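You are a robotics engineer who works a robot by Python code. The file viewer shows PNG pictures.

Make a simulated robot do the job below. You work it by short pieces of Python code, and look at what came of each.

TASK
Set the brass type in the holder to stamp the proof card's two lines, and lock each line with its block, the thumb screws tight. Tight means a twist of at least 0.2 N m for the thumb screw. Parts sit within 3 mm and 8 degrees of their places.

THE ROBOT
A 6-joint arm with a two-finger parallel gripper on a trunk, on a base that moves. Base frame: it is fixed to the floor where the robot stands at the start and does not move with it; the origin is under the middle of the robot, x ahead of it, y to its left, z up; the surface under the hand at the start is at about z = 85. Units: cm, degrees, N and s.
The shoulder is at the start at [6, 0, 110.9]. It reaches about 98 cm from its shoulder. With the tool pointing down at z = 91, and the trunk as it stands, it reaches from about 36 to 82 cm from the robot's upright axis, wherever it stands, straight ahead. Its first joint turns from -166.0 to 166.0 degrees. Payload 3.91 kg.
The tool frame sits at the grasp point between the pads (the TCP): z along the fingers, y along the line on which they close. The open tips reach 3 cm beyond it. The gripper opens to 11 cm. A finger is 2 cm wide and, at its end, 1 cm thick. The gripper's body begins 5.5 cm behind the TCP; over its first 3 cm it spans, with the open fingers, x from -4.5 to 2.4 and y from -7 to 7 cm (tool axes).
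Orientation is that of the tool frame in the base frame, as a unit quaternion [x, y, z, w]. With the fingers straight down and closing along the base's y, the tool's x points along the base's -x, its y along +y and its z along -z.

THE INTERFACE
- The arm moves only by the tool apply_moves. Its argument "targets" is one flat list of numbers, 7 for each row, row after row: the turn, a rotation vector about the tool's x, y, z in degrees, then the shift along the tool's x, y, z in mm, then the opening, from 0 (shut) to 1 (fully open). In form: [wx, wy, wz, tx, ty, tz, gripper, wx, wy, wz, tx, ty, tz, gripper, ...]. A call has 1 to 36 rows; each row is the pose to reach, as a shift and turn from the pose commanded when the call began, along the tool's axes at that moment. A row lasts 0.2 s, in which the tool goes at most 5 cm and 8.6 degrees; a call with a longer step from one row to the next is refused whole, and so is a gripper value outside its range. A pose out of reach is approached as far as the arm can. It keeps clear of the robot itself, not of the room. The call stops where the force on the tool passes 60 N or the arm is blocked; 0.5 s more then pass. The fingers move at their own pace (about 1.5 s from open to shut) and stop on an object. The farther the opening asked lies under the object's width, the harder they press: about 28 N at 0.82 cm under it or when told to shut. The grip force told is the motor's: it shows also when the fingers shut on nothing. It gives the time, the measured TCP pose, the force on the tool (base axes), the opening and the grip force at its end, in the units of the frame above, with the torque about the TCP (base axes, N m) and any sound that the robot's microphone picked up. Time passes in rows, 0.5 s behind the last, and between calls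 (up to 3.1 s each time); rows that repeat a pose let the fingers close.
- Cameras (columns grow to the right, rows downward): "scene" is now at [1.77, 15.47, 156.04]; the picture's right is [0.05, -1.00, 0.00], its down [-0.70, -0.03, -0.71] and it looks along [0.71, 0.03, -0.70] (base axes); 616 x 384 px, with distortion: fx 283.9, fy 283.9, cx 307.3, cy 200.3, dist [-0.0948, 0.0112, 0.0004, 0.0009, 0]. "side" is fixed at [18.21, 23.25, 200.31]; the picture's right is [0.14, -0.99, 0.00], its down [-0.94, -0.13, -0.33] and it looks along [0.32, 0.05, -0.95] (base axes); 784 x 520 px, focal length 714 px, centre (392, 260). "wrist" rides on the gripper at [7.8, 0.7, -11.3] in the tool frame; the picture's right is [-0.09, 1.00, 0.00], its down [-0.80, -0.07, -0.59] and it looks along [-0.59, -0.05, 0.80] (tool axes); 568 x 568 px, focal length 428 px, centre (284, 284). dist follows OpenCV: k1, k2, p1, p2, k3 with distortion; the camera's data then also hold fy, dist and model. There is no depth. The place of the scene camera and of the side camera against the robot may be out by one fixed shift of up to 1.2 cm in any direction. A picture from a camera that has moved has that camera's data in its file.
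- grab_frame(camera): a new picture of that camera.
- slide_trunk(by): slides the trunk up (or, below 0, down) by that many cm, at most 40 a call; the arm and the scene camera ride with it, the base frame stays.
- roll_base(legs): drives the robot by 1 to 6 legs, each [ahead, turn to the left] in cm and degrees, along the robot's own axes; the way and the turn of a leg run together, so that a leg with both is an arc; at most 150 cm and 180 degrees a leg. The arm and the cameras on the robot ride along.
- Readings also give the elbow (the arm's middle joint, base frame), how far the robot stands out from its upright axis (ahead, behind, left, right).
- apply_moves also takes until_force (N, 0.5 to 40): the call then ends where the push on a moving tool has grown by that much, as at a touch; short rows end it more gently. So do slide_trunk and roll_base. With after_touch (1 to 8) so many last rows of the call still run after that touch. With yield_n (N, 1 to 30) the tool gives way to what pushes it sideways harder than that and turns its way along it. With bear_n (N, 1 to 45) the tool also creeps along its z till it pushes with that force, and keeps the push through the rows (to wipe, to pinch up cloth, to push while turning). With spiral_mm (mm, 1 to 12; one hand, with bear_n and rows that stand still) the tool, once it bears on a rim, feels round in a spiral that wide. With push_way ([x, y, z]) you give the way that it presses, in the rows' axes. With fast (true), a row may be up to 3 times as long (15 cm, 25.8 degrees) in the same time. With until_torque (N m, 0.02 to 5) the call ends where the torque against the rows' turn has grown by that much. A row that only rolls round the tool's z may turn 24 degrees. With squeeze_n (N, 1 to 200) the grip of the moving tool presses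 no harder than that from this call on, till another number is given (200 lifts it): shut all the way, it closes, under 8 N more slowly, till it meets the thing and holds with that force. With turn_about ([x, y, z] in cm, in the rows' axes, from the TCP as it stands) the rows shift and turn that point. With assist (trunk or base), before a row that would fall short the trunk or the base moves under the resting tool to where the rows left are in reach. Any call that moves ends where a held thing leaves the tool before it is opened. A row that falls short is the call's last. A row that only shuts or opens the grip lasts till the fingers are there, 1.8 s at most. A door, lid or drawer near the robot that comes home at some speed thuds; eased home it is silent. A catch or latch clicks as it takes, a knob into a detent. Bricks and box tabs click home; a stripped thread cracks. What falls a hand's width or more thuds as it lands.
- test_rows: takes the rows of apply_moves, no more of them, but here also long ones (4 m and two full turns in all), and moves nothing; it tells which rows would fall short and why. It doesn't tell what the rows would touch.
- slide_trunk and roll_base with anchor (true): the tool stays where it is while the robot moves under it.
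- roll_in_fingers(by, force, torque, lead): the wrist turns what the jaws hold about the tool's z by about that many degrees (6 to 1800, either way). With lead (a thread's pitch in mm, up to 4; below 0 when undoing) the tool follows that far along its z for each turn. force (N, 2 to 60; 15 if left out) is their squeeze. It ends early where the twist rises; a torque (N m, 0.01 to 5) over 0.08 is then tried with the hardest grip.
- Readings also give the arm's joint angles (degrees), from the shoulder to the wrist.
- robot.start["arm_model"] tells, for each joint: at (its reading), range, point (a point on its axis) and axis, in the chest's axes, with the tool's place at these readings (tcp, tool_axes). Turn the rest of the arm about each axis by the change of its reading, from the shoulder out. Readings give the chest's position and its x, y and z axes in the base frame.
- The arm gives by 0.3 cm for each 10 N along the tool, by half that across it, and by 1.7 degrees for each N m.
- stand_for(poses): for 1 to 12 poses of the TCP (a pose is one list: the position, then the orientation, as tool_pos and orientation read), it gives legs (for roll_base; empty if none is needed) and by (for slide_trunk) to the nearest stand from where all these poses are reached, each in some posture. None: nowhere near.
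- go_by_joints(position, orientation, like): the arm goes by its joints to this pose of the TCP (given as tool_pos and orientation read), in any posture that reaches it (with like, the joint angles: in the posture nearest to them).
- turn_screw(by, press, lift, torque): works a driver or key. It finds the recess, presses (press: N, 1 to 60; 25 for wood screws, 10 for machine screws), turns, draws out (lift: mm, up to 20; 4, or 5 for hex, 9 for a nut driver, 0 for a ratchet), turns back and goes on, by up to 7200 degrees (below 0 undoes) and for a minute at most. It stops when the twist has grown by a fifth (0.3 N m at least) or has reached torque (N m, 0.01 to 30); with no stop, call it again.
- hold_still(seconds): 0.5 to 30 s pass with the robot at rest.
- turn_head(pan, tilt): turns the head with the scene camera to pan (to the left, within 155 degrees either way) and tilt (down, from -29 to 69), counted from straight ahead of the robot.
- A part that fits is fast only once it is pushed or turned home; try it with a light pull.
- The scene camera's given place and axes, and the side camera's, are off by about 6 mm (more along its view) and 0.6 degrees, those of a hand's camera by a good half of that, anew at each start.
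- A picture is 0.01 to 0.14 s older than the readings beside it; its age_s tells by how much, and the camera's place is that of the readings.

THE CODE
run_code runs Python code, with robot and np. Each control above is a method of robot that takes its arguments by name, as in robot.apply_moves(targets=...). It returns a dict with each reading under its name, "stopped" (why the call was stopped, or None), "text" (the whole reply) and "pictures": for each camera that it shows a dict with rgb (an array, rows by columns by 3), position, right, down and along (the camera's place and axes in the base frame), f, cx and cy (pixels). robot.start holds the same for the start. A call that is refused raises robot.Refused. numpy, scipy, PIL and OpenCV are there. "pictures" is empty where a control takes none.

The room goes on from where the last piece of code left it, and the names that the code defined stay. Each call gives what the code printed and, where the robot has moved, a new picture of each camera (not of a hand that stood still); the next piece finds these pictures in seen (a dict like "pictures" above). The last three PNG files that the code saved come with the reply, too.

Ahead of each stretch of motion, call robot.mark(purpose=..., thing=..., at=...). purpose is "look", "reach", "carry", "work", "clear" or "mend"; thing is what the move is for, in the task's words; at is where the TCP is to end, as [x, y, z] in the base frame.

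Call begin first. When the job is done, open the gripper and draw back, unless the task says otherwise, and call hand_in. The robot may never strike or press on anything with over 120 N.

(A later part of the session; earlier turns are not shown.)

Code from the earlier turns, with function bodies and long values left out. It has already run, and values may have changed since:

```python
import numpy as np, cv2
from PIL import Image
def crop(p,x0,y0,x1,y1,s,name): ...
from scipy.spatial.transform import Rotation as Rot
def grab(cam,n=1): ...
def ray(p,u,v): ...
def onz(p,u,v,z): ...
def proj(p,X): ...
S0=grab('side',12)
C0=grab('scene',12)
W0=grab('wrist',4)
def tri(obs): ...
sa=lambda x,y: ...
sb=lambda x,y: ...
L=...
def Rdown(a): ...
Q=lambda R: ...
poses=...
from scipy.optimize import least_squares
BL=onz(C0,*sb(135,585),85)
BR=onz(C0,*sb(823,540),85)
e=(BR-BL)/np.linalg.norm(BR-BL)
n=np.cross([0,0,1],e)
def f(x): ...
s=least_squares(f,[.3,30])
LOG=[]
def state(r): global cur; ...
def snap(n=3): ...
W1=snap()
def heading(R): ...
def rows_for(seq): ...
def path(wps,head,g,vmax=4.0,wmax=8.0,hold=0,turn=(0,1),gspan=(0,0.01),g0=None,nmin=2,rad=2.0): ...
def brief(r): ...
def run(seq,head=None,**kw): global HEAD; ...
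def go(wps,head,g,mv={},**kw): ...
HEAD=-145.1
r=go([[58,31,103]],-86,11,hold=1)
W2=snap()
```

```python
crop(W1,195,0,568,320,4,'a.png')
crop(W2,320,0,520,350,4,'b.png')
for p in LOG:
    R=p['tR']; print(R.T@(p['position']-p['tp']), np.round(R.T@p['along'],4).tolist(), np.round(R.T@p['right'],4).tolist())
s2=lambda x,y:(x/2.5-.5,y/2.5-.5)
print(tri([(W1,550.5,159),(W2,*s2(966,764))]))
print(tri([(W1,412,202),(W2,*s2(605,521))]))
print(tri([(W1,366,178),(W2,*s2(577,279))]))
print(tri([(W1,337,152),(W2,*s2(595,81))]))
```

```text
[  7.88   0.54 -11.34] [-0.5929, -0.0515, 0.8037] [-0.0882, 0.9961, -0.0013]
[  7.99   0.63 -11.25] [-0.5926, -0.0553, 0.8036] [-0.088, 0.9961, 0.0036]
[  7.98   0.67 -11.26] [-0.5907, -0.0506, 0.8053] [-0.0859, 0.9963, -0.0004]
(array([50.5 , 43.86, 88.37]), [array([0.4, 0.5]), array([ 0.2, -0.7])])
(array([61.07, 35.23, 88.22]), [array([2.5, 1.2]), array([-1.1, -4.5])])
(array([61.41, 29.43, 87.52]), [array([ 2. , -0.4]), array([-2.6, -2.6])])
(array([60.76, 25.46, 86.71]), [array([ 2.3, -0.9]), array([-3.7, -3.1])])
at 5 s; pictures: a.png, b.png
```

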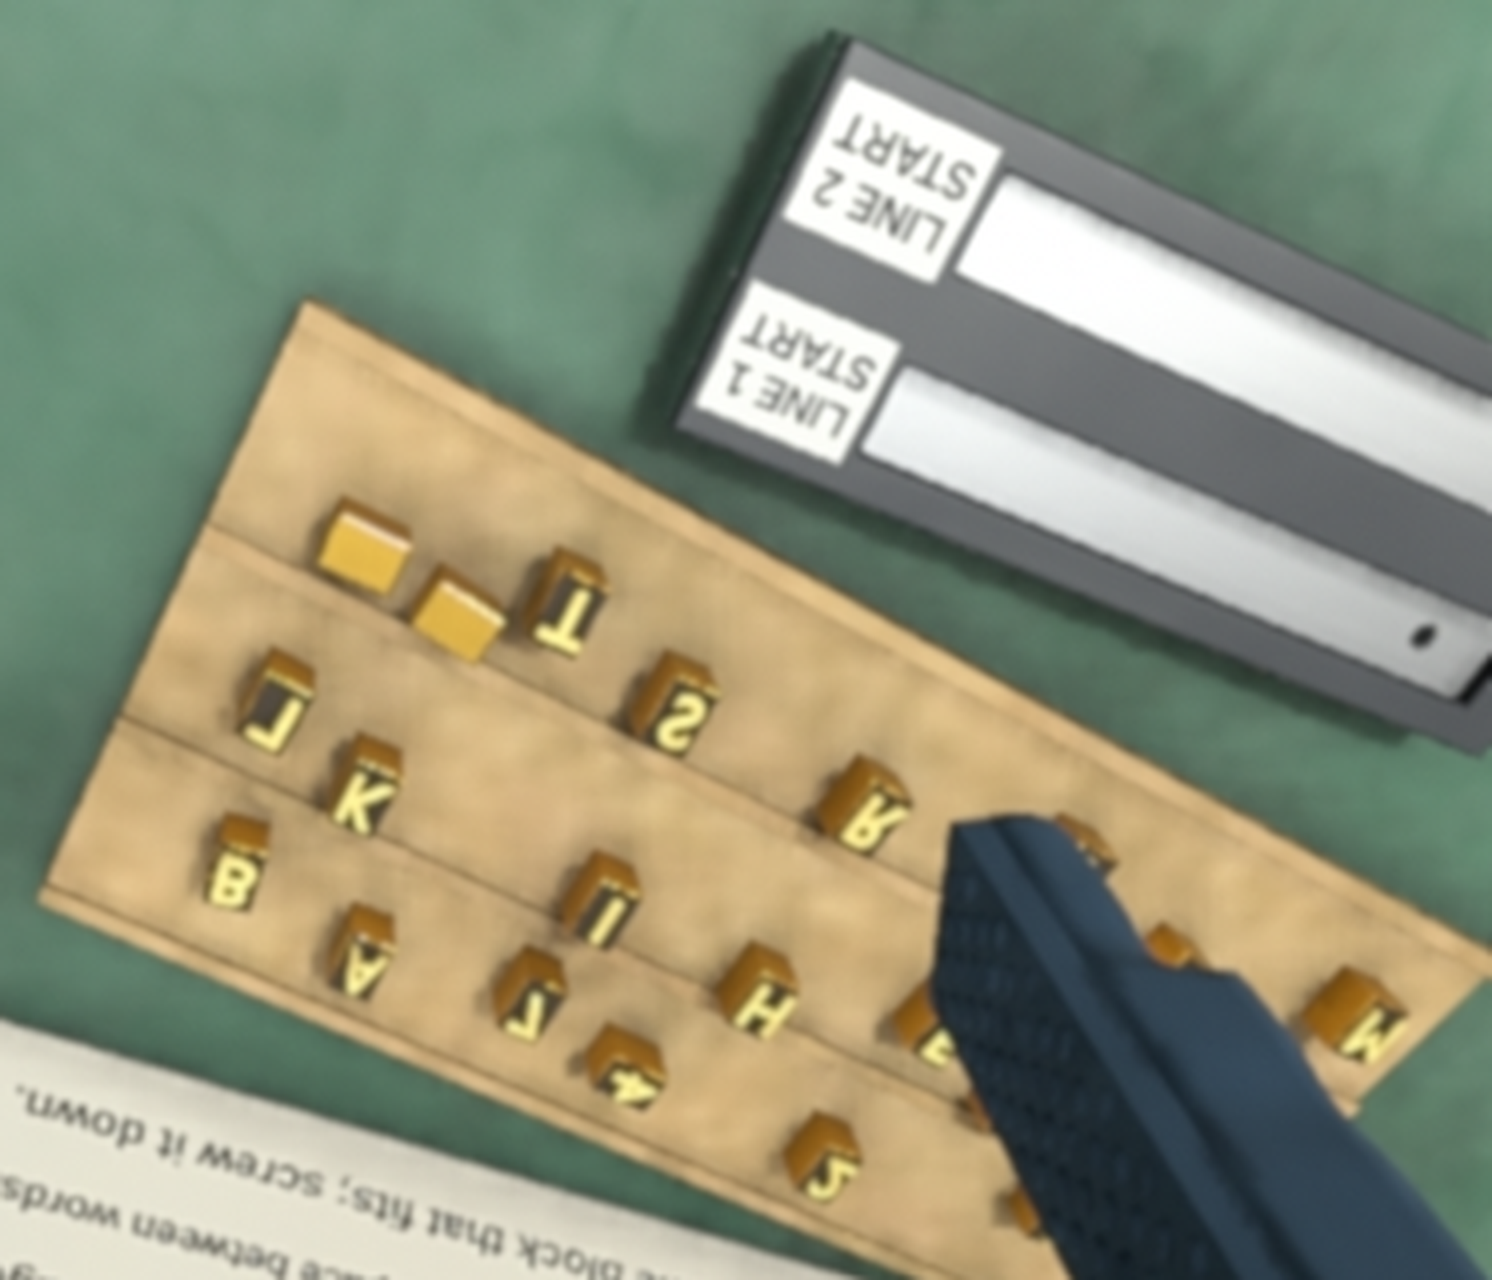

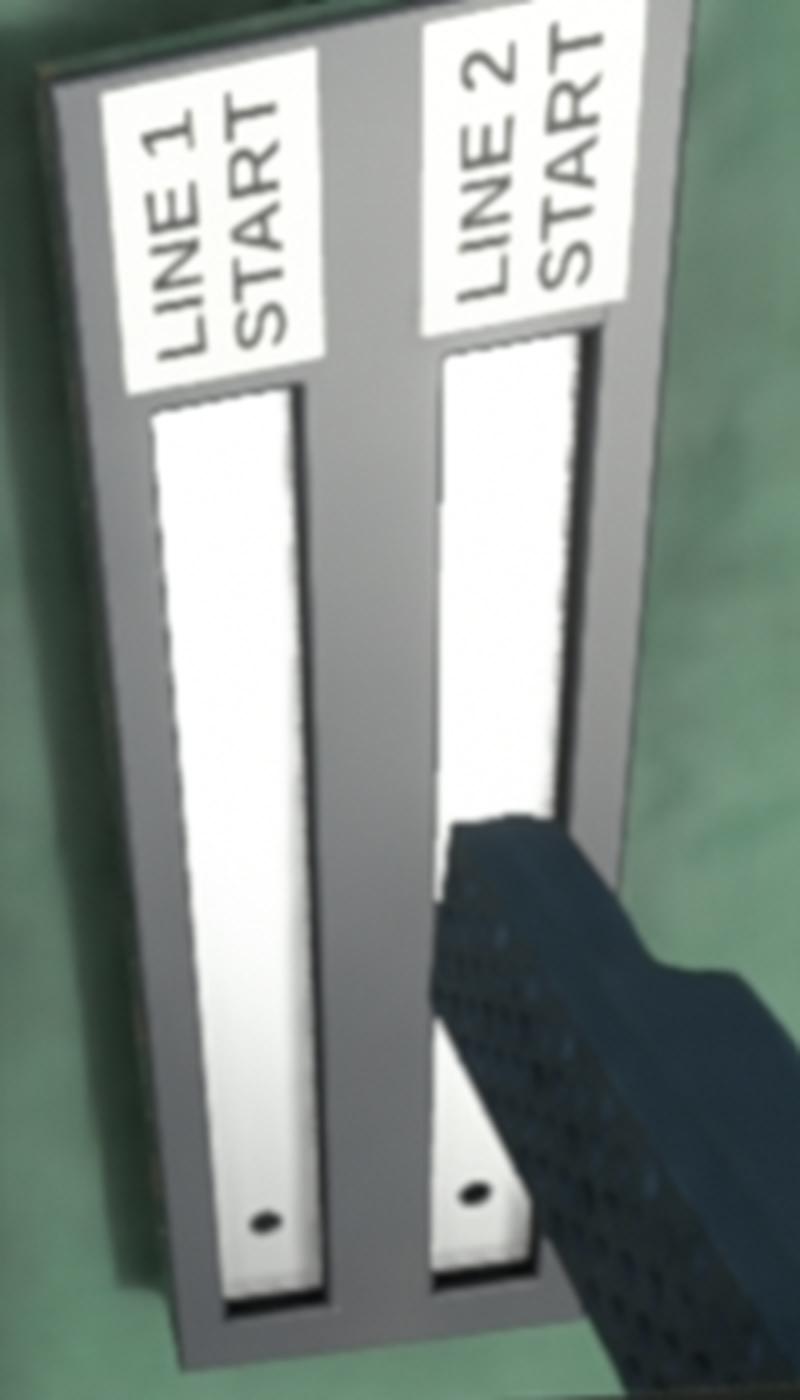

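```python
def Tm(R,p): T=np.eye(4); T[:3,:3]=R; T[:3,3]=p; return T
def Tcam(p):
    R=np.stack([p['right'],p['down'],p['along']],1); U,_,Vt=np.linalg.svd(R); return Tm(U@Vt,p['position'])
inv=np.linalg.inv
def show(T): return np.r_[T[:3,3],np.degrees(Rot.from_matrix(T[:3,:3]).as_rotvec())]
Xs=[inv(Tm(p['tR'],p['tp']))@Tcam(p) for p in LOG]
for X in Xs: print(show(X))
Xn=Tm(Rot.from_matrix([X[:3,:3] for X in Xs]).mean().as_matrix(),np.mean([X[:3,3] for X in Xs],0))
D=inv(Tm(W1['tR'],W1['tp']))@Tm(Rdown(-86),[58,31,103])
print('cam-derived vs commanded',show(inv(Tcam(W1)@inv(Xn)@D)@Tcam(W2)@inv(Xn)))
for i in range(3):
    q=robot.grab_frame(camera='wrist'); p=q['pictures']['wrist']; print(p['position'],p['along'].tolist(),[k for k in q])
print(cur['text'])
print(seen['wrist']['position'],cur['pictures'].keys())
# finger corners predicted
im=cv2.resize(W2['rgb'],None,fx=2.5,fy=2.5,interpolation=cv2.INTER_CUBIC)
for sx in(-1,1):
  for y in(-5.5,5.5,-6.5,6.5):
    u=proj(W2,W2['tp']+W2['tR']@[sx,y,3])[0]; cv2.circle(im,tuple(((u+.5)*2.5).astype(int)),4,(255,0,0),-1)
Image.fromarray(im[400:1000]).save('a.png')
```

```text
[  7.88   0.54 -11.34 -27.69 -30.14  91.52]
[  7.99   0.63 -11.25 -27.47 -30.34  91.42]
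[  7.98   0.67 -11.26 -27.56 -30.    91.42]
cam-derived vs commanded [ 0.08  0.04  0.21 -0.12  0.06  0.16]
[ 57.91  22.91 114.05] [0.0133, 0.5916, -0.8061] ['stopped', 'text', 'taken', 'pictures']
[ 57.91  22.91 114.05] [0.0133, 0.5916, -0.8061] ['stopped', 'text', 'taken', 'pictures']
[ 57.91  22.91 114.05] [0.0133, 0.5916, -0.8061] ['stopped', 'text', 'taken', 'pictures']
time: 4.9
tool_pos: [58.08, 30.9, 102.78]
orientation: [0.73, -0.684, 0.001, 0.0]
force: [-0.3, -0.5, -0.3]
ft_torque: [0.01, 0.01, 0.02]
opening: 11.01
grip_force: 0.1
joint angles: [3.9, 25.1, 0.0, 107.4, -0.2, 47.7, -62.6]
elbow: [32.69, 15.61, 145.28]
joints allow a turn about the tool's z of: [230.0, -110.0]
trunk travel left (down, up): [-53.4, 7.6]
robot x, y, heading: [10.34, 1.97, 34.9]
stands out: [62.6, 26.0, 26.3, 26.3]
chest position: [10.2, 1.51, 110.83]
chest axes: [[0.8199, 0.5724, 0.0], [-0.5724, 0.8199, -0.0001], [0.0, 0.0001, 1.0]]
head pan, tilt: [2.8, 44.8]
[ 57.91  22.91 114.05] dict_keys([])
at 5 s; pictures: a.png
```

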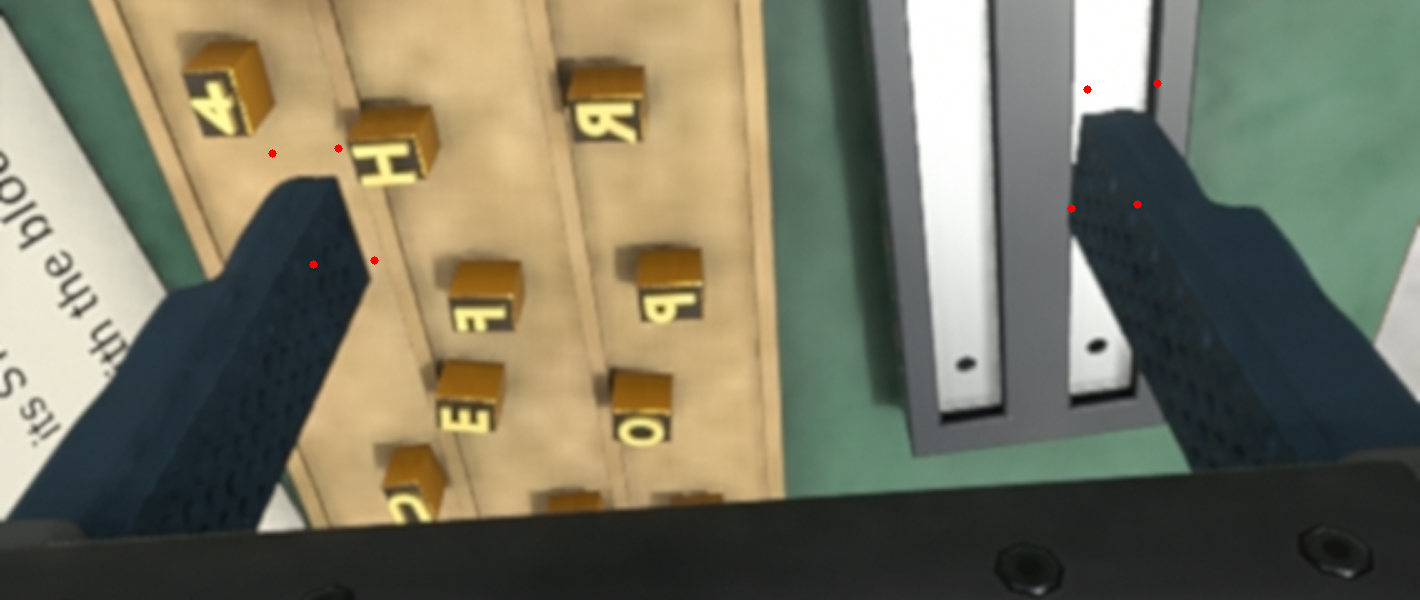

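```python
def tile(items,name,s=10,w=50,h=50,cols=3,gamma=1.0):
    rows=(len(items)+cols-1)//cols; im=Image.new('RGB',(cols*w*s,rows*h*s))
    for i,(p,x0,y0) in enumerate(items):
        a=(255*(p['f32']/255)**gamma).clip(0,255).astype(np.uint8)
        im.paste(Image.fromarray(a).crop((x0,y0,x0+w,y0+h)).resize((w*s,h*s),Image.BICUBIC),((i%cols)*w*s,(i//cols)*h*s))
    im.save(name)
tile([(W0,100,220),(W0,410,195)],'a.png',s=10,w=70,h=70,cols=2,gamma=.6)
tile([(W2,215,175),(W2,205,80),(W2,215,3),(W2,118,110),(W2,58,110),(W2,10,20)],'b.png',s=10,w=54,h=50)
```

```text
at 5 s; pictures: a.png, b.png
```

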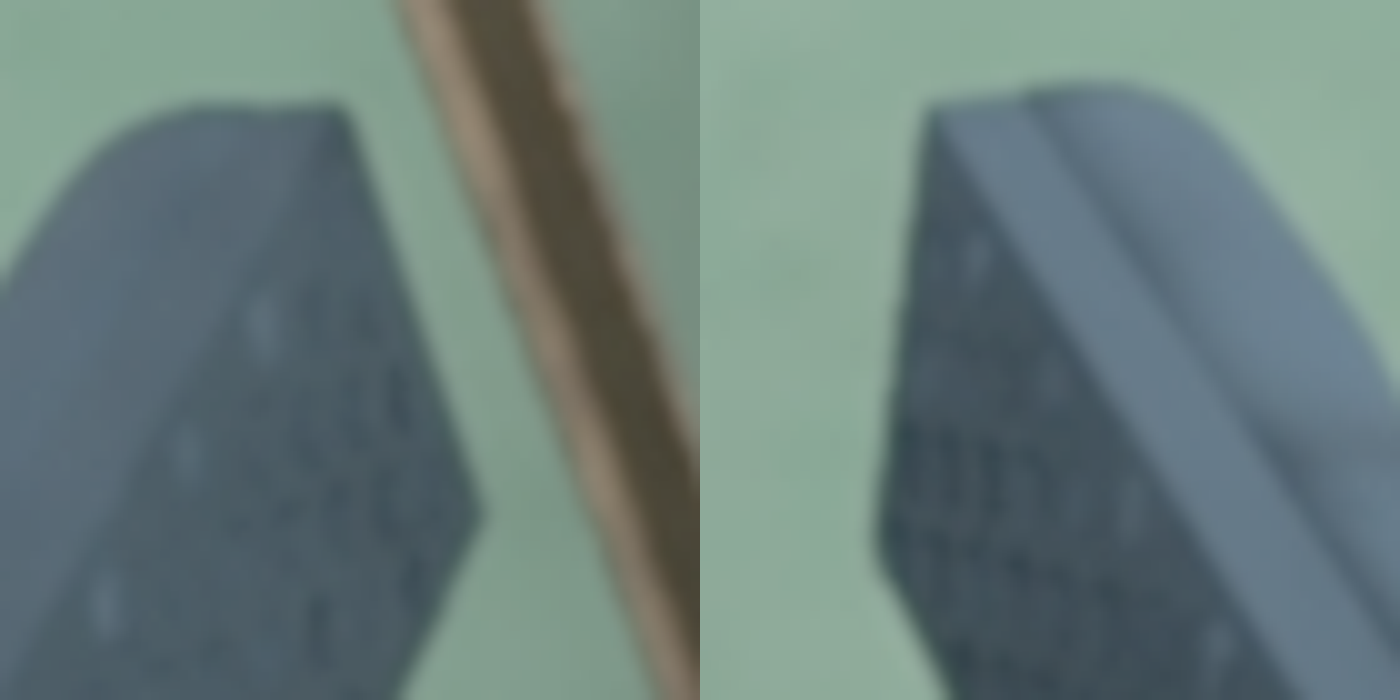

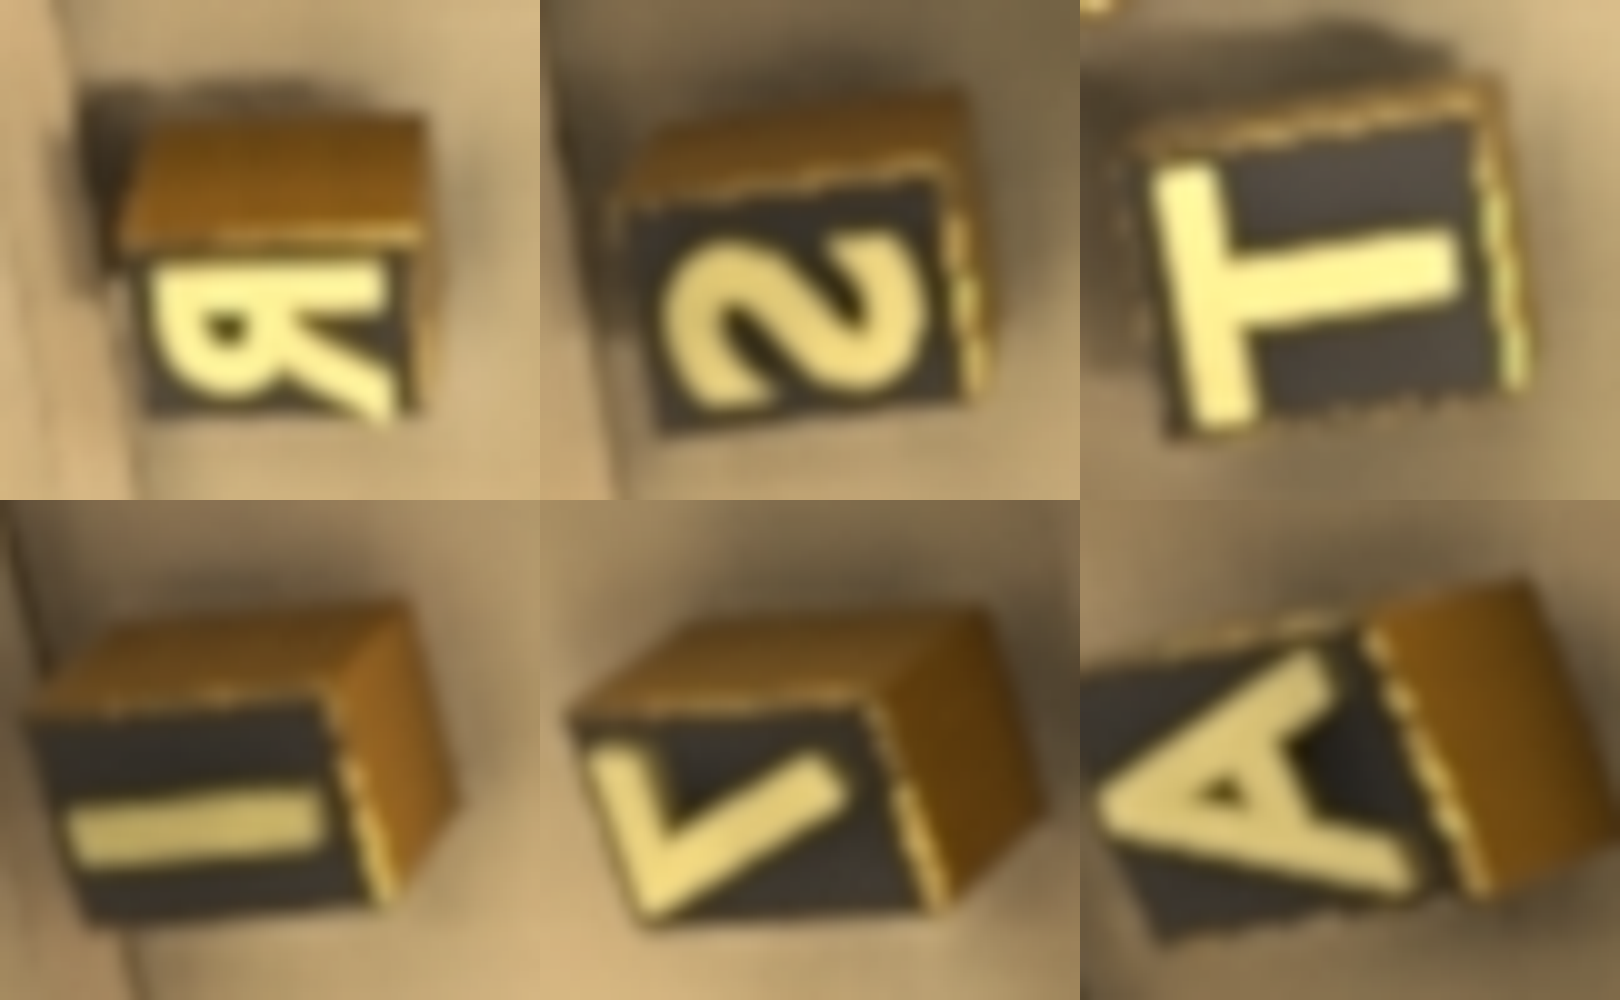

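```python
from scipy.sparse import lil_matrix
F=427.5
def dT(v): return Tm(Rot.from_rotvec(np.radians(v[3:6])).as_matrix(),v[:3])
def cam(T,p=None):
    d=dict(position=T[:3,3],right=T[:3,0],down=T[:3,1],along=T[:3,2],f=F,cx=284.,cy=284.)
    if p is not None: d['rgb']=p['rgb']; d['f32']=p['f32']
    return d
Xnom=Xn.copy(); Xnom[:3,3]=[7.8,0.7,-11.3]
FING=[((1,-5.5),(134.3,229.7)),((-1,-5.5),(148.3,271.2)),((1,5.5),(432.0,204.8)),((-1,5.5),(426.7,250.0))]
def fres(X,w,zt=3.0):
    c=cam(X); return np.concatenate([proj(c,[a*w,b,zt])[0]-uv for (a,b),uv in FING])
s=least_squares(lambda x:np.r_[fres(Xnom@dT(x),x[6])/.4,x[:3]/.35,x[3:6]/.35,(x[6]-1)/.1],np.r_[np.zeros(6),1.])
print(s.x,s.fun); Xc=Xnom@dT(s.x); print(show(Xc))
def gray(p): return cv2.cvtColor(p['f32'].astype(np.float32),cv2.COLOR_RGB2GRAY)
def handmask(p):
    a=p['f32']; m=(a[...,2]>a[...,0]+8)&(a[...,2]>a[...,1]+2)&(a.sum(2)<330)
    m=cv2.morphologyEx(m.astype(np.uint8),cv2.MORPH_OPEN,np.ones((5,5)))
    c=cam(Xc); g=p['open']/2; M=np.zeros((568,568),np.uint8)
    for sg in(-1,1):
        pts=[[sx*1.05,sg*(g+d),z] for sx in(-1,1) for d,z in[(-.05,3.05),(1.05,3.05),(-.05,-4),(2.0,-4),(1.9,0)]]
        cv2.fillConvexPoly(M,cv2.convexHull(proj(c,np.array(pts)).astype(np.int32)),1)
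    cv2.fillPoly(M,[np.array([[0,374],[568,338],[568,568],[0,568]])],1)
    return M
def planeH(ca,cb,z):
    q=np.float32([[150,50],[420,50],[420,330],[150,330]]); return cv2.getPerspectiveTransform(q,np.float32(proj(cb,np.array([onz(ca,u,v,z) for u,v in q]))))
def match(a,b,ca,cb,zs=(85,85.6,86.4,87.3,88.1),R=9,S=9,thr=.93,pts=None):
    ga,gb=gray(a),gray(b); ma=cv2.dilate(handmask(a),np.ones((2*R+3,)*2)); mb=cv2.dilate(handmask(b),np.ones((2*R+3,)*2))
    if pts is None: pts=cv2.goodFeaturesToTrack(cv2.GaussianBlur(ga,(0,0),1),300,.004,9,mask=1-ma,blockSize=7)[:,0].astype(int)
    out={}
    for z in zs:
        H=planeH(ca,cb,z); wb=cv2.warpPerspective(gb,H,(568,568),flags=cv2.INTER_CUBIC|cv2.WARP_INVERSE_MAP)
        for u,v in pts:
            if min(u,v)<R+S or max(u,v)>567-R-S: continue
            t=ga[v-R:v+R+1,u-R:u+R+1]; sc=cv2.matchTemplate(wb[v-R-S:v+R+S+1,u-R-S:u+R+S+1],t,cv2.TM_CCOEFF_NORMED)
            j,i=np.unravel_index(sc.argmax(),sc.shape)
            if not(0<i<2*S and 0<j<2*S) or sc[j,i]<thr: continue
            gx=(sc[j,i+1]-sc[j,i-1])/2; gy=(sc[j+1,i]-sc[j-1,i])/2
            Hs=np.array([[sc[j,i+1]-2*sc[j,i]+sc[j,i-1],0],[0,sc[j+1,i]-2*sc[j,i]+sc[j-1,i]]]); Hs[0,1]=Hs[1,0]=(sc[j+1,i+1]-sc[j+1,i-1]-sc[j-1,i+1]+sc[j-1,i-1])/4
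            if np.linalg.eigvalsh(Hs).max()>-.012: continue
            d=-np.linalg.solve(Hs,[gx,gy]); w=H@[u+i-S+d[0],v+j-S+d[1],1]; w=w[:2]/w[2]
            if w.min()<R or w.max()>567-R or mb[int(w[1]),int(w[0])]: continue
            if (u,v) not in out or sc[j,i]>out[(u,v)][1]: out[(u,v)]=(w,sc[j,i])
    return out
def toolT(p): return Tcam(p)@inv(Xnom)
c1,c2=[cam(toolT(p)@Xc,p) for p in(W1,W2)]
m=match(W1,W2,c1,c2,R=7); print(len(m))
for k,(w,sc) in m.items():
    X,e=tri([(c1,*k),(c2,*w)]); print(k,X,e,round(sc,3))
```

```text
[ 0.06 -0.47 -0.12  0.18 -0.08  0.22  0.95] [-0.2  -0.38  0.2   0.25  0.33  0.39 -0.33 -0.33  0.16 -1.34 -0.34  0.53 -0.24  0.62 -0.47]
[  8.24   0.8  -11.12 -27.44 -30.03  91.72]
23
(np.int64(371), np.int64(100)) [54.52 24.88 87.26] [array([ 0.2, -0. ]), array([-0.2, -0.3])] 0.979
(np.int64(411), np.int64(111)) [53.47 28.93 86.9 ] [array([-0., -0.]), array([0., 0.])] 0.944
(np.int64(550), np.int64(159)) [50.07 44.73 86.54] [array([-0., -0.]), array([-0.,  0.])] 0.991
(np.int64(379), np.int64(88)) [53.3  24.88 87.27] [array([ 0.1, -0. ]), array([-0.1, -0.2])] 0.96
(np.int64(396), np.int64(204)) [62.24 34.3  85.91] [array([-0.2, -0. ]), array([0.1, 0.2])] 0.971
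(np.int64(339), np.int64(266)) [72.11 33.18 86.47] [array([ 0. , -0.2]), array([-0.3,  0.1])] 0.964
(np.int64(369), np.int64(244)) [67.76 34.53 86.46] [array([ 0., -0.]), array([-0., -0.])] 0.956
(np.int64(383), np.int64(237)) [66.02 35.16 86.89] [array([-0.1, -0. ]), array([0.1, 0.1])] 0.973
(np.int64(347), np.int64(257)) [70.17 32.92 87.26] [array([ 0.1, -0.1]), array([-0.2,  0. ])] 0.967
(np.int64(410), np.int64(261)) [67.23 40.28 86.44] [array([-0.1, -0.2]), array([-0.1,  0.4])] 0.952
(np.int64(399), np.int64(226)) [64.36 36.57 85.65] [array([0.3, 0.1]), array([-0.2, -0.6])] 0.976
(np.int64(373), np.int64(227)) [65.95 33.94 85.71] [array([ 0.1, -0. ]), array([-0.2, -0.2])] 0.947
(np.int64(403), np.int64(174)) [59.08 32.88 85.75] [array([0.5, 0.1]), array([-0.3, -0.7])] 0.973
(np.int64(424), np.int64(183)) [58.63 35.17 86.41] [array([0.1, 0. ]), array([-0.1, -0.2])] 0.969
(np.int64(384), np.int64(72)) [51.98 24.47 87.28] [array([ 0.3, -0. ]), array([-0.2, -0.4])] 0.951
(np.int64(434), np.int64(66)) [49.35 28.13 87.15] [array([0.1, 0. ]), array([-0.1, -0.2])] 0.943
(np.int64(376), np.int64(253)) [68.33 35.97 86.54] [array([ 0., -0.]), array([-0., -0.])] 0.946
(np.int64(508), np.int64(214)) [56.91 46.44 85.61] [array([-0.2, -0.3]), array([-0.1,  0.4])] 0.941
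(np.int64(351), np.int64(271)) [71.91 34.81 86.65] [array([ 0. , -0.1]), array([-0.1,  0.1])] 0.943
(np.int64(409), np.int64(228)) [64.06 37.78 85.44] [array([-0.4, -0.2]), array([0.2, 0.7])] 0.947
(np.int64(385), np.int64(252)) [67.24 36.24 87.62] [array([0.1, 0. ]), array([-0.1, -0.2])] 0.945
(np.int64(326), np.int64(253)) [71.02 30.51 87.12] [array([-0.,  0.]), array([ 0., -0.])] 0.931
(np.int64(356), np.int64(288)) [76.72 39.89 81.32] [array([0.2, 0.4]), array([ 0.2, -0.7])] 0.968
at 5 s; pictures: none, as the robot has not moved
```

```python
def boxpts(x,y,a,d,w,z0,z1):
    a=np.radians(a); e1=np.array([np.cos(a),np.sin(a),0]); e2=np.array([-np.sin(a),np.cos(a),0])
    return {(i,j,k):np.array([x,y,z1 if k else z0])+e1*i*d/2+e2*j*w/2 for i in(-1,1) for j in(-1,1) for k in(0,1)}
tp=lambda o,t,pts:[(o[0]+(a-t[0])/10-.5,o[1]+(b-t[1])/10-.5) for a,b in pts]
keys=[(1,-1,1),(-1,-1,1),(-1,1,1),(1,1,1),(1,-1,0),(-1,-1,0),(-1,1,0)]
ob={'I':tp((118,110),(0,500),[(25,708),(335,680),(400,905),(88,928),(115,628),(410,598),(462,805)]),
 '7':tp((58,110),(540,500),[(565,712),(878,690),(950,912),(645,932),(695,622),(985,603),(1052,808)]),
 'R':tp((215,175),(0,0),[(122,238),(425,228),(428,412),(143,420),(162,122),(425,113),(443,290)])}
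def f(x):
    return np.concatenate([(proj(c2,np.array([boxpts(*x[3+3*i:6+3*i],x[0],x[1],85.6,x[2])[k] for k in keys]))-np.array(o)).ravel() for i,o in enumerate(ob.values())])
s=least_squares(f,[2,1.4,88,67,30,0,71,30,0,61,35,0]); print(s.x,np.abs(s.fun).max())
def ortho(c,z,cx,cy,ang,W,H,res=.02):
    a=np.radians(ang); e1=np.array([np.cos(a),np.sin(a),0]); e2=np.array([-np.sin(a),np.cos(a),0])
    nu,nv=int(W/res),int(H/res); U,V=np.meshgrid((np.arange(nu)-nu/2+.5)*res,(np.arange(nv)-nv/2+.5)*res)
    X=np.array([cx,cy,z])-U[...,None]*e2-V[...,None]*e1
    uv=proj(c,X.reshape(-1,3)).reshape(nv,nu,2).astype(np.float32)
    return cv2.remap(c['f32'],uv[...,0],uv[...,1],cv2.INTER_CUBIC).clip(0,255).astype(np.uint8)
o=np.vstack([ortho(c,87.27,49.7,36,8.8,28,10) for c in(c1,c2)])
Image.fromarray(o).save('a.png')
o=np.vstack([ortho(c,87.8,66,35,2,42,20,res=.03) for c in(c1,c2)])
Image.fromarray(o).save('b.png')
```

```text
[ 1.93  1.34 87.5  66.96 30.56  3.59 70.59 30.49  2.5  60.96 35.19  0.03] 0.834789464797268
at 5 s; pictures: a.png, b.png
```

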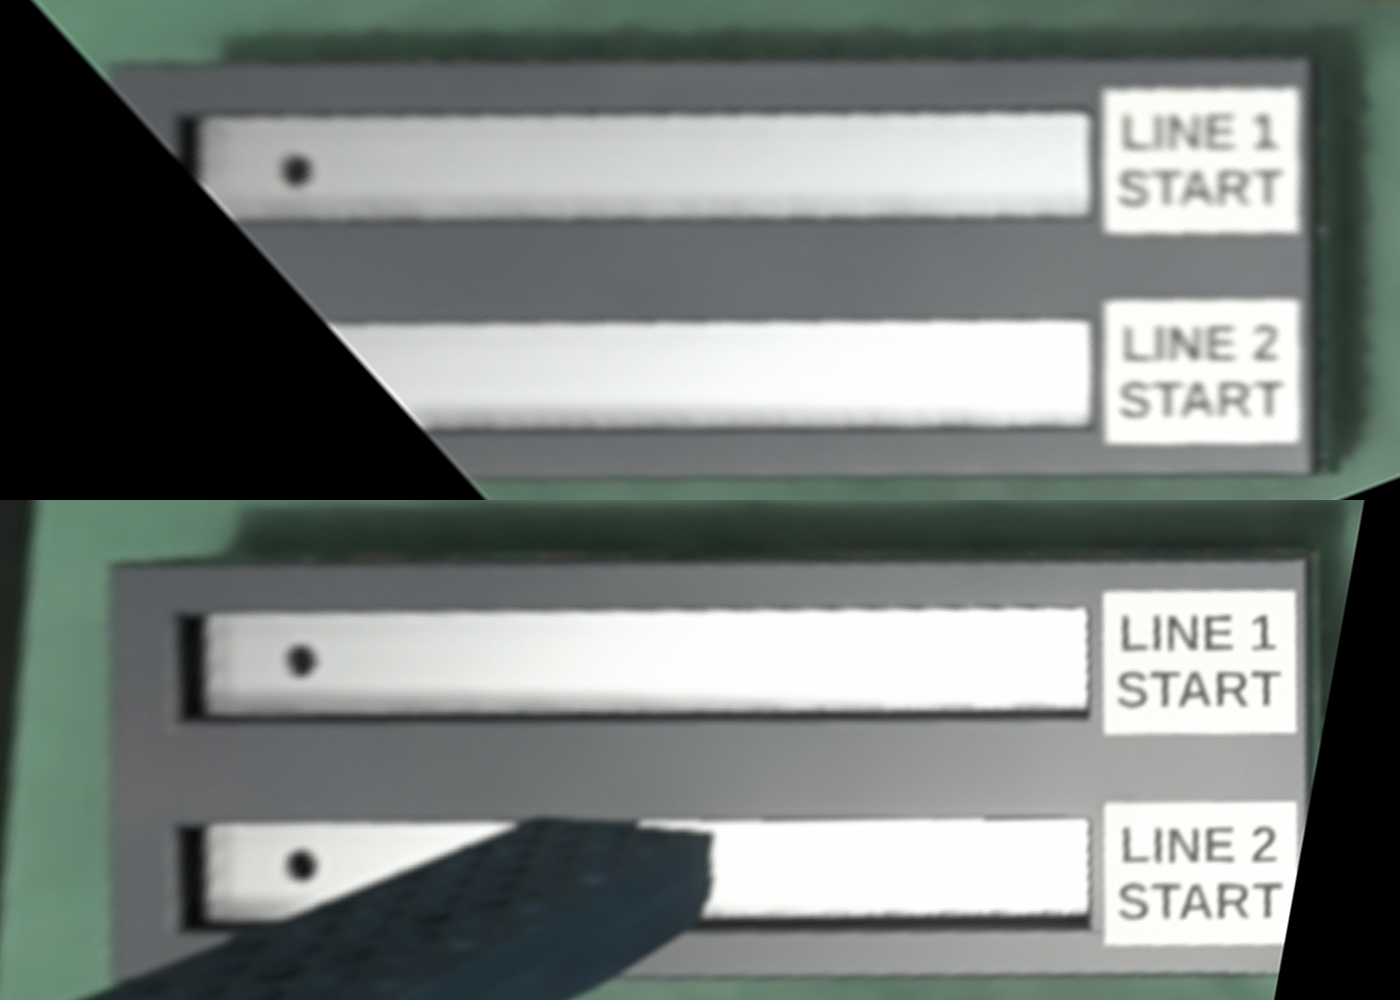

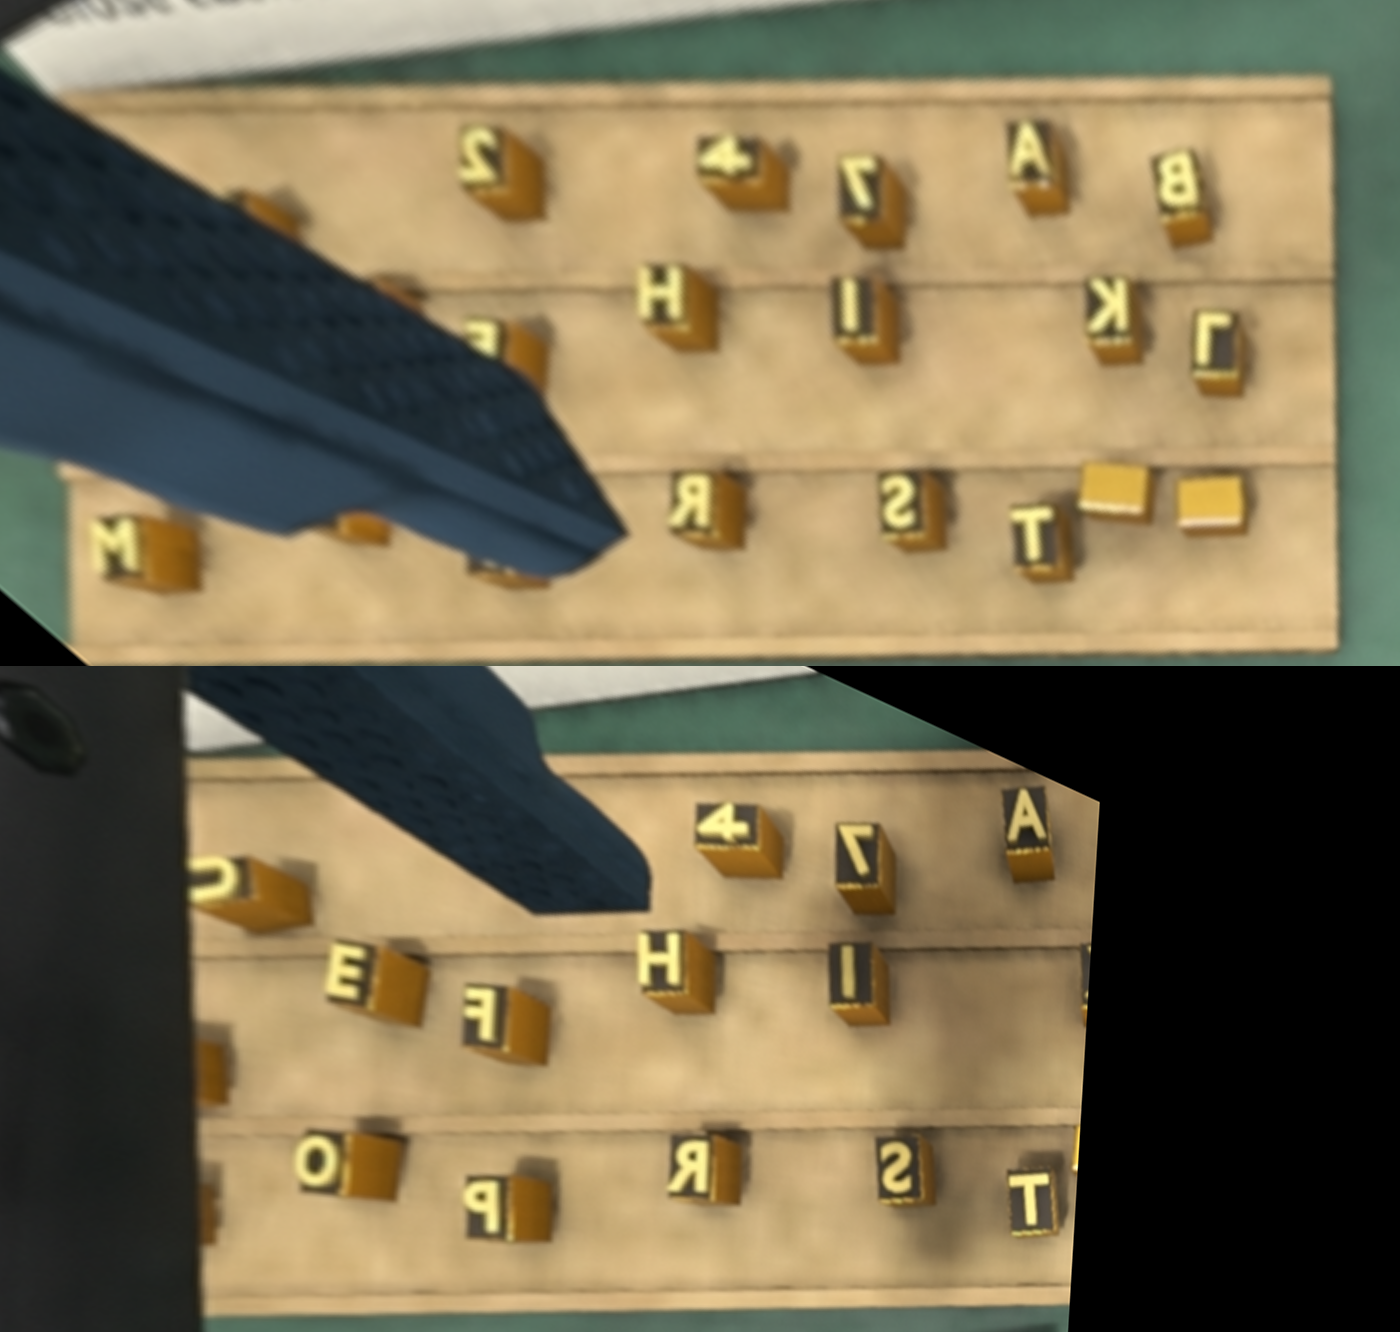

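```python
from scipy.optimize import minimize
TD,TW,TH,SH=1.97,1.38,2.0,1.5; ZT=85.6
def faces(B,c):
    fs=[[B[(i,j,1)] for i,j in[(-1,-1),(1,-1),(1,1),(-1,1)]]]; ctr=np.mean(list(B.values()),0)
    for f in([(-1,-1),(1,-1)],[(1,-1),(1,1)],[(1,1),(-1,1)],[(-1,1),(-1,-1)]):
        q=[B[(*f[0],0)],B[(*f[1],0)],B[(*f[1],1)],B[(*f[0],1)]]; m=np.mean(q,0)
        if (m-ctr)@(c['position']-m)>0: fs.append(q)
    return [np.array(f) for f in fs]
def softpoly(uv,U,V,sg=.55):
    ar=np.sum(uv[:,0]*np.roll(uv[:,1],-1)-uv[:,1]*np.roll(uv[:,0],-1)); M=1
    if ar<0: uv=uv[::-1]
    for a,b in zip(uv,np.roll(uv,-1,0)):
        e=(b-a)/(np.linalg.norm(b-a)+1e-9); d=e[0]*(V-a[1])-e[1]*(U-a[0]); M=M/(1+np.exp(-np.clip(d/sg,-30,30)))
    return M
def fitbox(c,x0,mask=None,h=TH,z0=None,dims=None,free=False,search=.3,space=False):
    z0=ZT if z0 is None else z0; d,w=dims or (TD,TW)
    a=c['f32']; ft=np.clip((a[...,1]+2)/(a[...,0]+2),.55,1.0)
    if space: ft=np.clip((a[...,2]+2)/(a[...,0]+2),.3,.7)
    uv=proj(c,np.array(list(boxpts(*x0,d+2*search+.3,w+2*search+.3,z0,z0+h).values())))
    M=np.zeros((568,568),np.uint8); cv2.fillConvexPoly(M,cv2.convexHull(uv.astype(np.int32)),1)
    if mask is not None: M[mask>0]=0
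    V,U=np.nonzero(M); y=ft[V,U]
    def res(x):
        dd,ww,hh=(x[3:6] if free else (d,w,h))
        fs=faces(boxpts(*x[:3],dd,ww,z0,z0+hh),c)
        top=softpoly(proj(c,fs[0]),U,V); al=proj(c,np.concatenate(fs)); hull=softpoly(al[cv2.convexHull(al.astype(np.float32),returnPoints=False)[:,0]],U,V)
        A=np.stack([np.ones(len(y)),hull]+([] if space else [top]),1); return A@np.linalg.lstsq(A,y,rcond=None)[0]-y
    ex=[d,w,h] if free else []
    g=[np.r_[x0[0]+i,x0[1]+j,x0[2],ex] for i in np.linspace(-search,search,5) for j in np.linspace(-search,search,5)]
    b=min(g,key=lambda x:np.sum(res(x)**2))
    s=least_squares(res,b,x_scale=[.1,.1,3]+[.1]*len(ex),loss='soft_l1',f_scale=.03)
    return s.x,np.sqrt(np.mean(s.fun**2))
def overlay(c,polys,s=6,pad=22,box=None):
    uvs=[proj(c,np.array(q)) for q in polys]; al=np.concatenate(uvs)
    if box is None:
        m=(al.min(0)+al.max(0))/2; hw=(al.max(0)-al.min(0)).max()/2+pad; box=(int(m[0]-hw),int(m[1]-hw),int(m[0]-hw)+int(2*hw),int(m[1]-hw)+int(2*hw))
    im=np.array(Image.fromarray(c['rgb']).crop(box).resize((int((box[2]-box[0])*s),int((box[3]-box[1])*s)),Image.BICUBIC))
    for uv in uvs: cv2.polylines(im,[np.round(((uv+.5-box[:2])*s-.5)*16).astype(np.int32)],True,(255,0,255),1,cv2.LINE_AA,4)
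    return im
def montage(ims,name,cols=4,sz=380):
    rows=(len(ims)+cols-1)//cols; M=Image.new('RGB',(cols*sz,rows*sz))
    for i,a in enumerate(ims): M.paste(Image.fromarray(a).resize((sz,sz),Image.LANCZOS),((i%cols)*sz,(i//cols)*sz))
    M.save(name)
MAP={}; ims=[]
for k,v in L.items():
    X=onz(S0,*sa(*v),88); x0=[X[0]-.35,X[1]+.15,2+(90 if k in('U','4','s1','s2') else 0)]; sp=k[0]=='s'
    MAP[k]=np.array(x0)
    for c,p in((c2,W2),(c1,W1)):
        uv=proj(c,np.array(list(boxpts(*x0,TD,TW,ZT,ZT+TH).values()))); hm=handmask(p)
        if uv.min()<2 or uv.max()>565 or hm[uv[:,1].astype(int),uv[:,0].astype(int)].any(): continue
        x,e=fitbox(c,x0,hm,h=SH if sp else TH,space=sp); MAP[k]=x; print(k,x,round(e,3),x-x0,c is c2)
        ims.append(overlay(c,faces(boxpts(*x,TD,TW,ZT,ZT+(SH if sp else TH)),c),s=8,pad=8)); break
montage(ims,'a.png',cols=5,sz=300)
```

```text
2 [71.17 41.9   2.63] 0.019 [ 0.07 -0.12  0.63] False
4 [71.36 34.47 89.6 ] 0.025 [-0.04 -0.13 -2.4 ] True
7 [70.59 30.52  3.76] 0.02 [-0.15 -0.07  1.76] True
A [71.85 25.46  6.98] 0.019 [-0.01 -0.07  4.98] True
B [71.11 20.87 10.82] 0.02 [-0.01 -0.18  8.82] False
E [66.56 45.66 -7.26] 0.025 [-0.   -0.11 -9.26] True
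F [65.37 41.6  -2.49] 0.025 [-0.03 -0.2  -4.49] True
H [67.2  36.29  1.24] 0.027 [ 0.05 -0.13 -0.76] True
I [66.99 30.59  4.43] 0.02 [-0.   -0.11  2.43] True
K [67.22 22.84  2.44] 0.021 [-0.06 -0.17  0.44] False
L [66.29 19.59  0.89] 0.02 [-0.06 -0.18 -1.11] False
O [60.8  46.29 -1.03] 0.029 [ 0.05 -0.26 -3.03] True
P [59.58 41.3   2.85] 0.026 [ 0.05 -0.18  0.85] True
R [61.05 35.21  1.11] 0.029 [ 0.15 -0.07 -0.89] True
S [61.16 28.92  5.42] 0.02 [ 0.09 -0.11  3.42] True
T [60.25 24.91  6.57] 0.024 [-0.03 -0.07  4.57] True
s1 [62.04 22.6  87.89] 0.073 [ 0.24 -0.14 -4.11] False
s2 [61.75 19.63 93.23] 0.07 [ 0.29 -0.19  1.23] False
at 5 s; pictures: a.png
```

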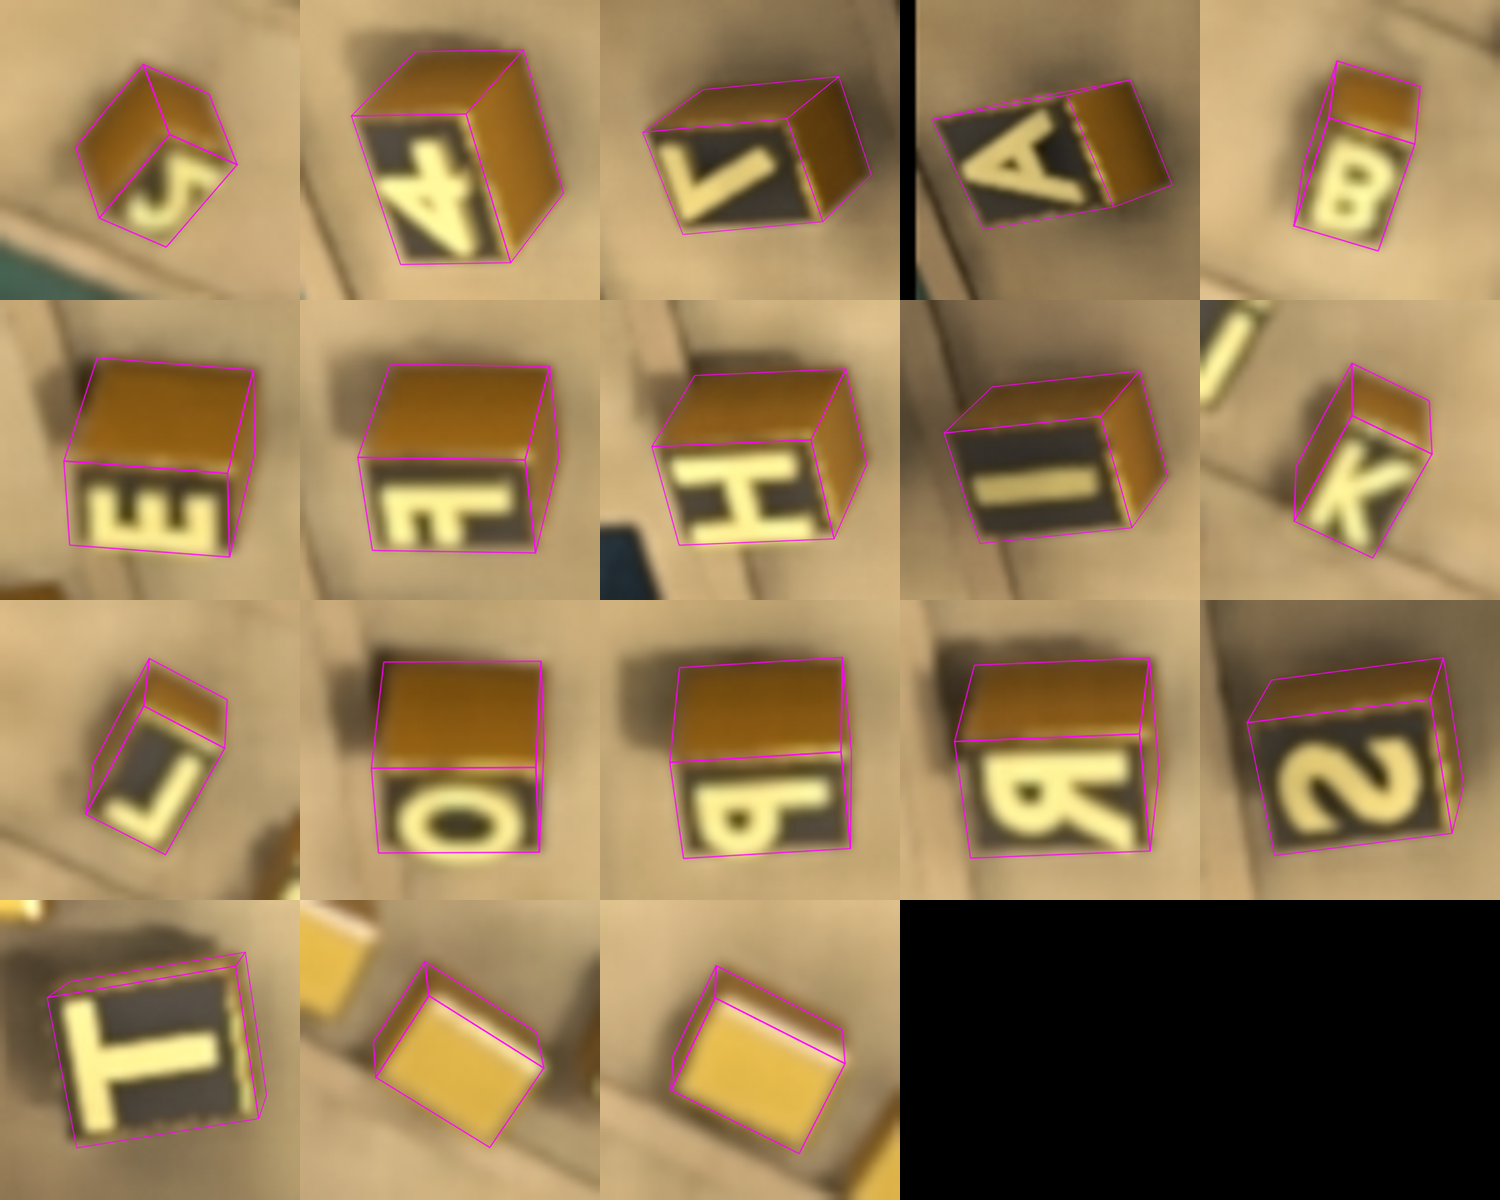

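```python
OFF=.45
ux=lambda h:np.array([np.cos(np.radians(h)),np.sin(np.radians(h)),0])
def grasp_xy(x,head,off=OFF): return np.array([x[0],x[1],0])-off*ux(head)
robot.mark(purpose='reach',thing='type R',at=[61.05,35.65,89.6])
h=MAP['R'][2]-90; g=grasp_xy(MAP['R'],h)
r=go([g+[0,0,95],g+[0,0,92.4]],h,3.2,vmax=2.5,hold=1)
W3=snap(); print(g,h, show(toolT(W3))[:3],cur['tool_pos'])
c3=cam(toolT(W3)@Xc,W3)
x,e=fitbox(c3,MAP['R'],handmask(W3)); print(x,e, fitbox(c3,MAP['R'],handmask(W3),free=True))
Image.fromarray(overlay(c3,faces(boxpts(*x,TD,TW,ZT,ZT+TH),c3),s=7,pad=60)).save('a.png')
```

```text
t 6.7 p [60.83 35.76 92.81] head -88.54 z [ 0.08 -0.24] F [0.2, -0.7, -0.5] T [0.01, -0.01, -0.01] open 3.21 gf 0.0 stop None
    joints allow a turn about the tool's z of: [230.0, -110.0]
[61.04 35.66  0.  ] -88.89214467376266 [60.95 35.75 92.79] [60.83, 35.76, 92.81]
[61.61 34.7  10.71] 0.009645460081937722 (array([164.05,  83.17,  25.63, 229.08,   2.5 ,   2.58]), np.float64(0.007748644934275001))
at 7 s; pictures: scene, wrist, side, a.png
```

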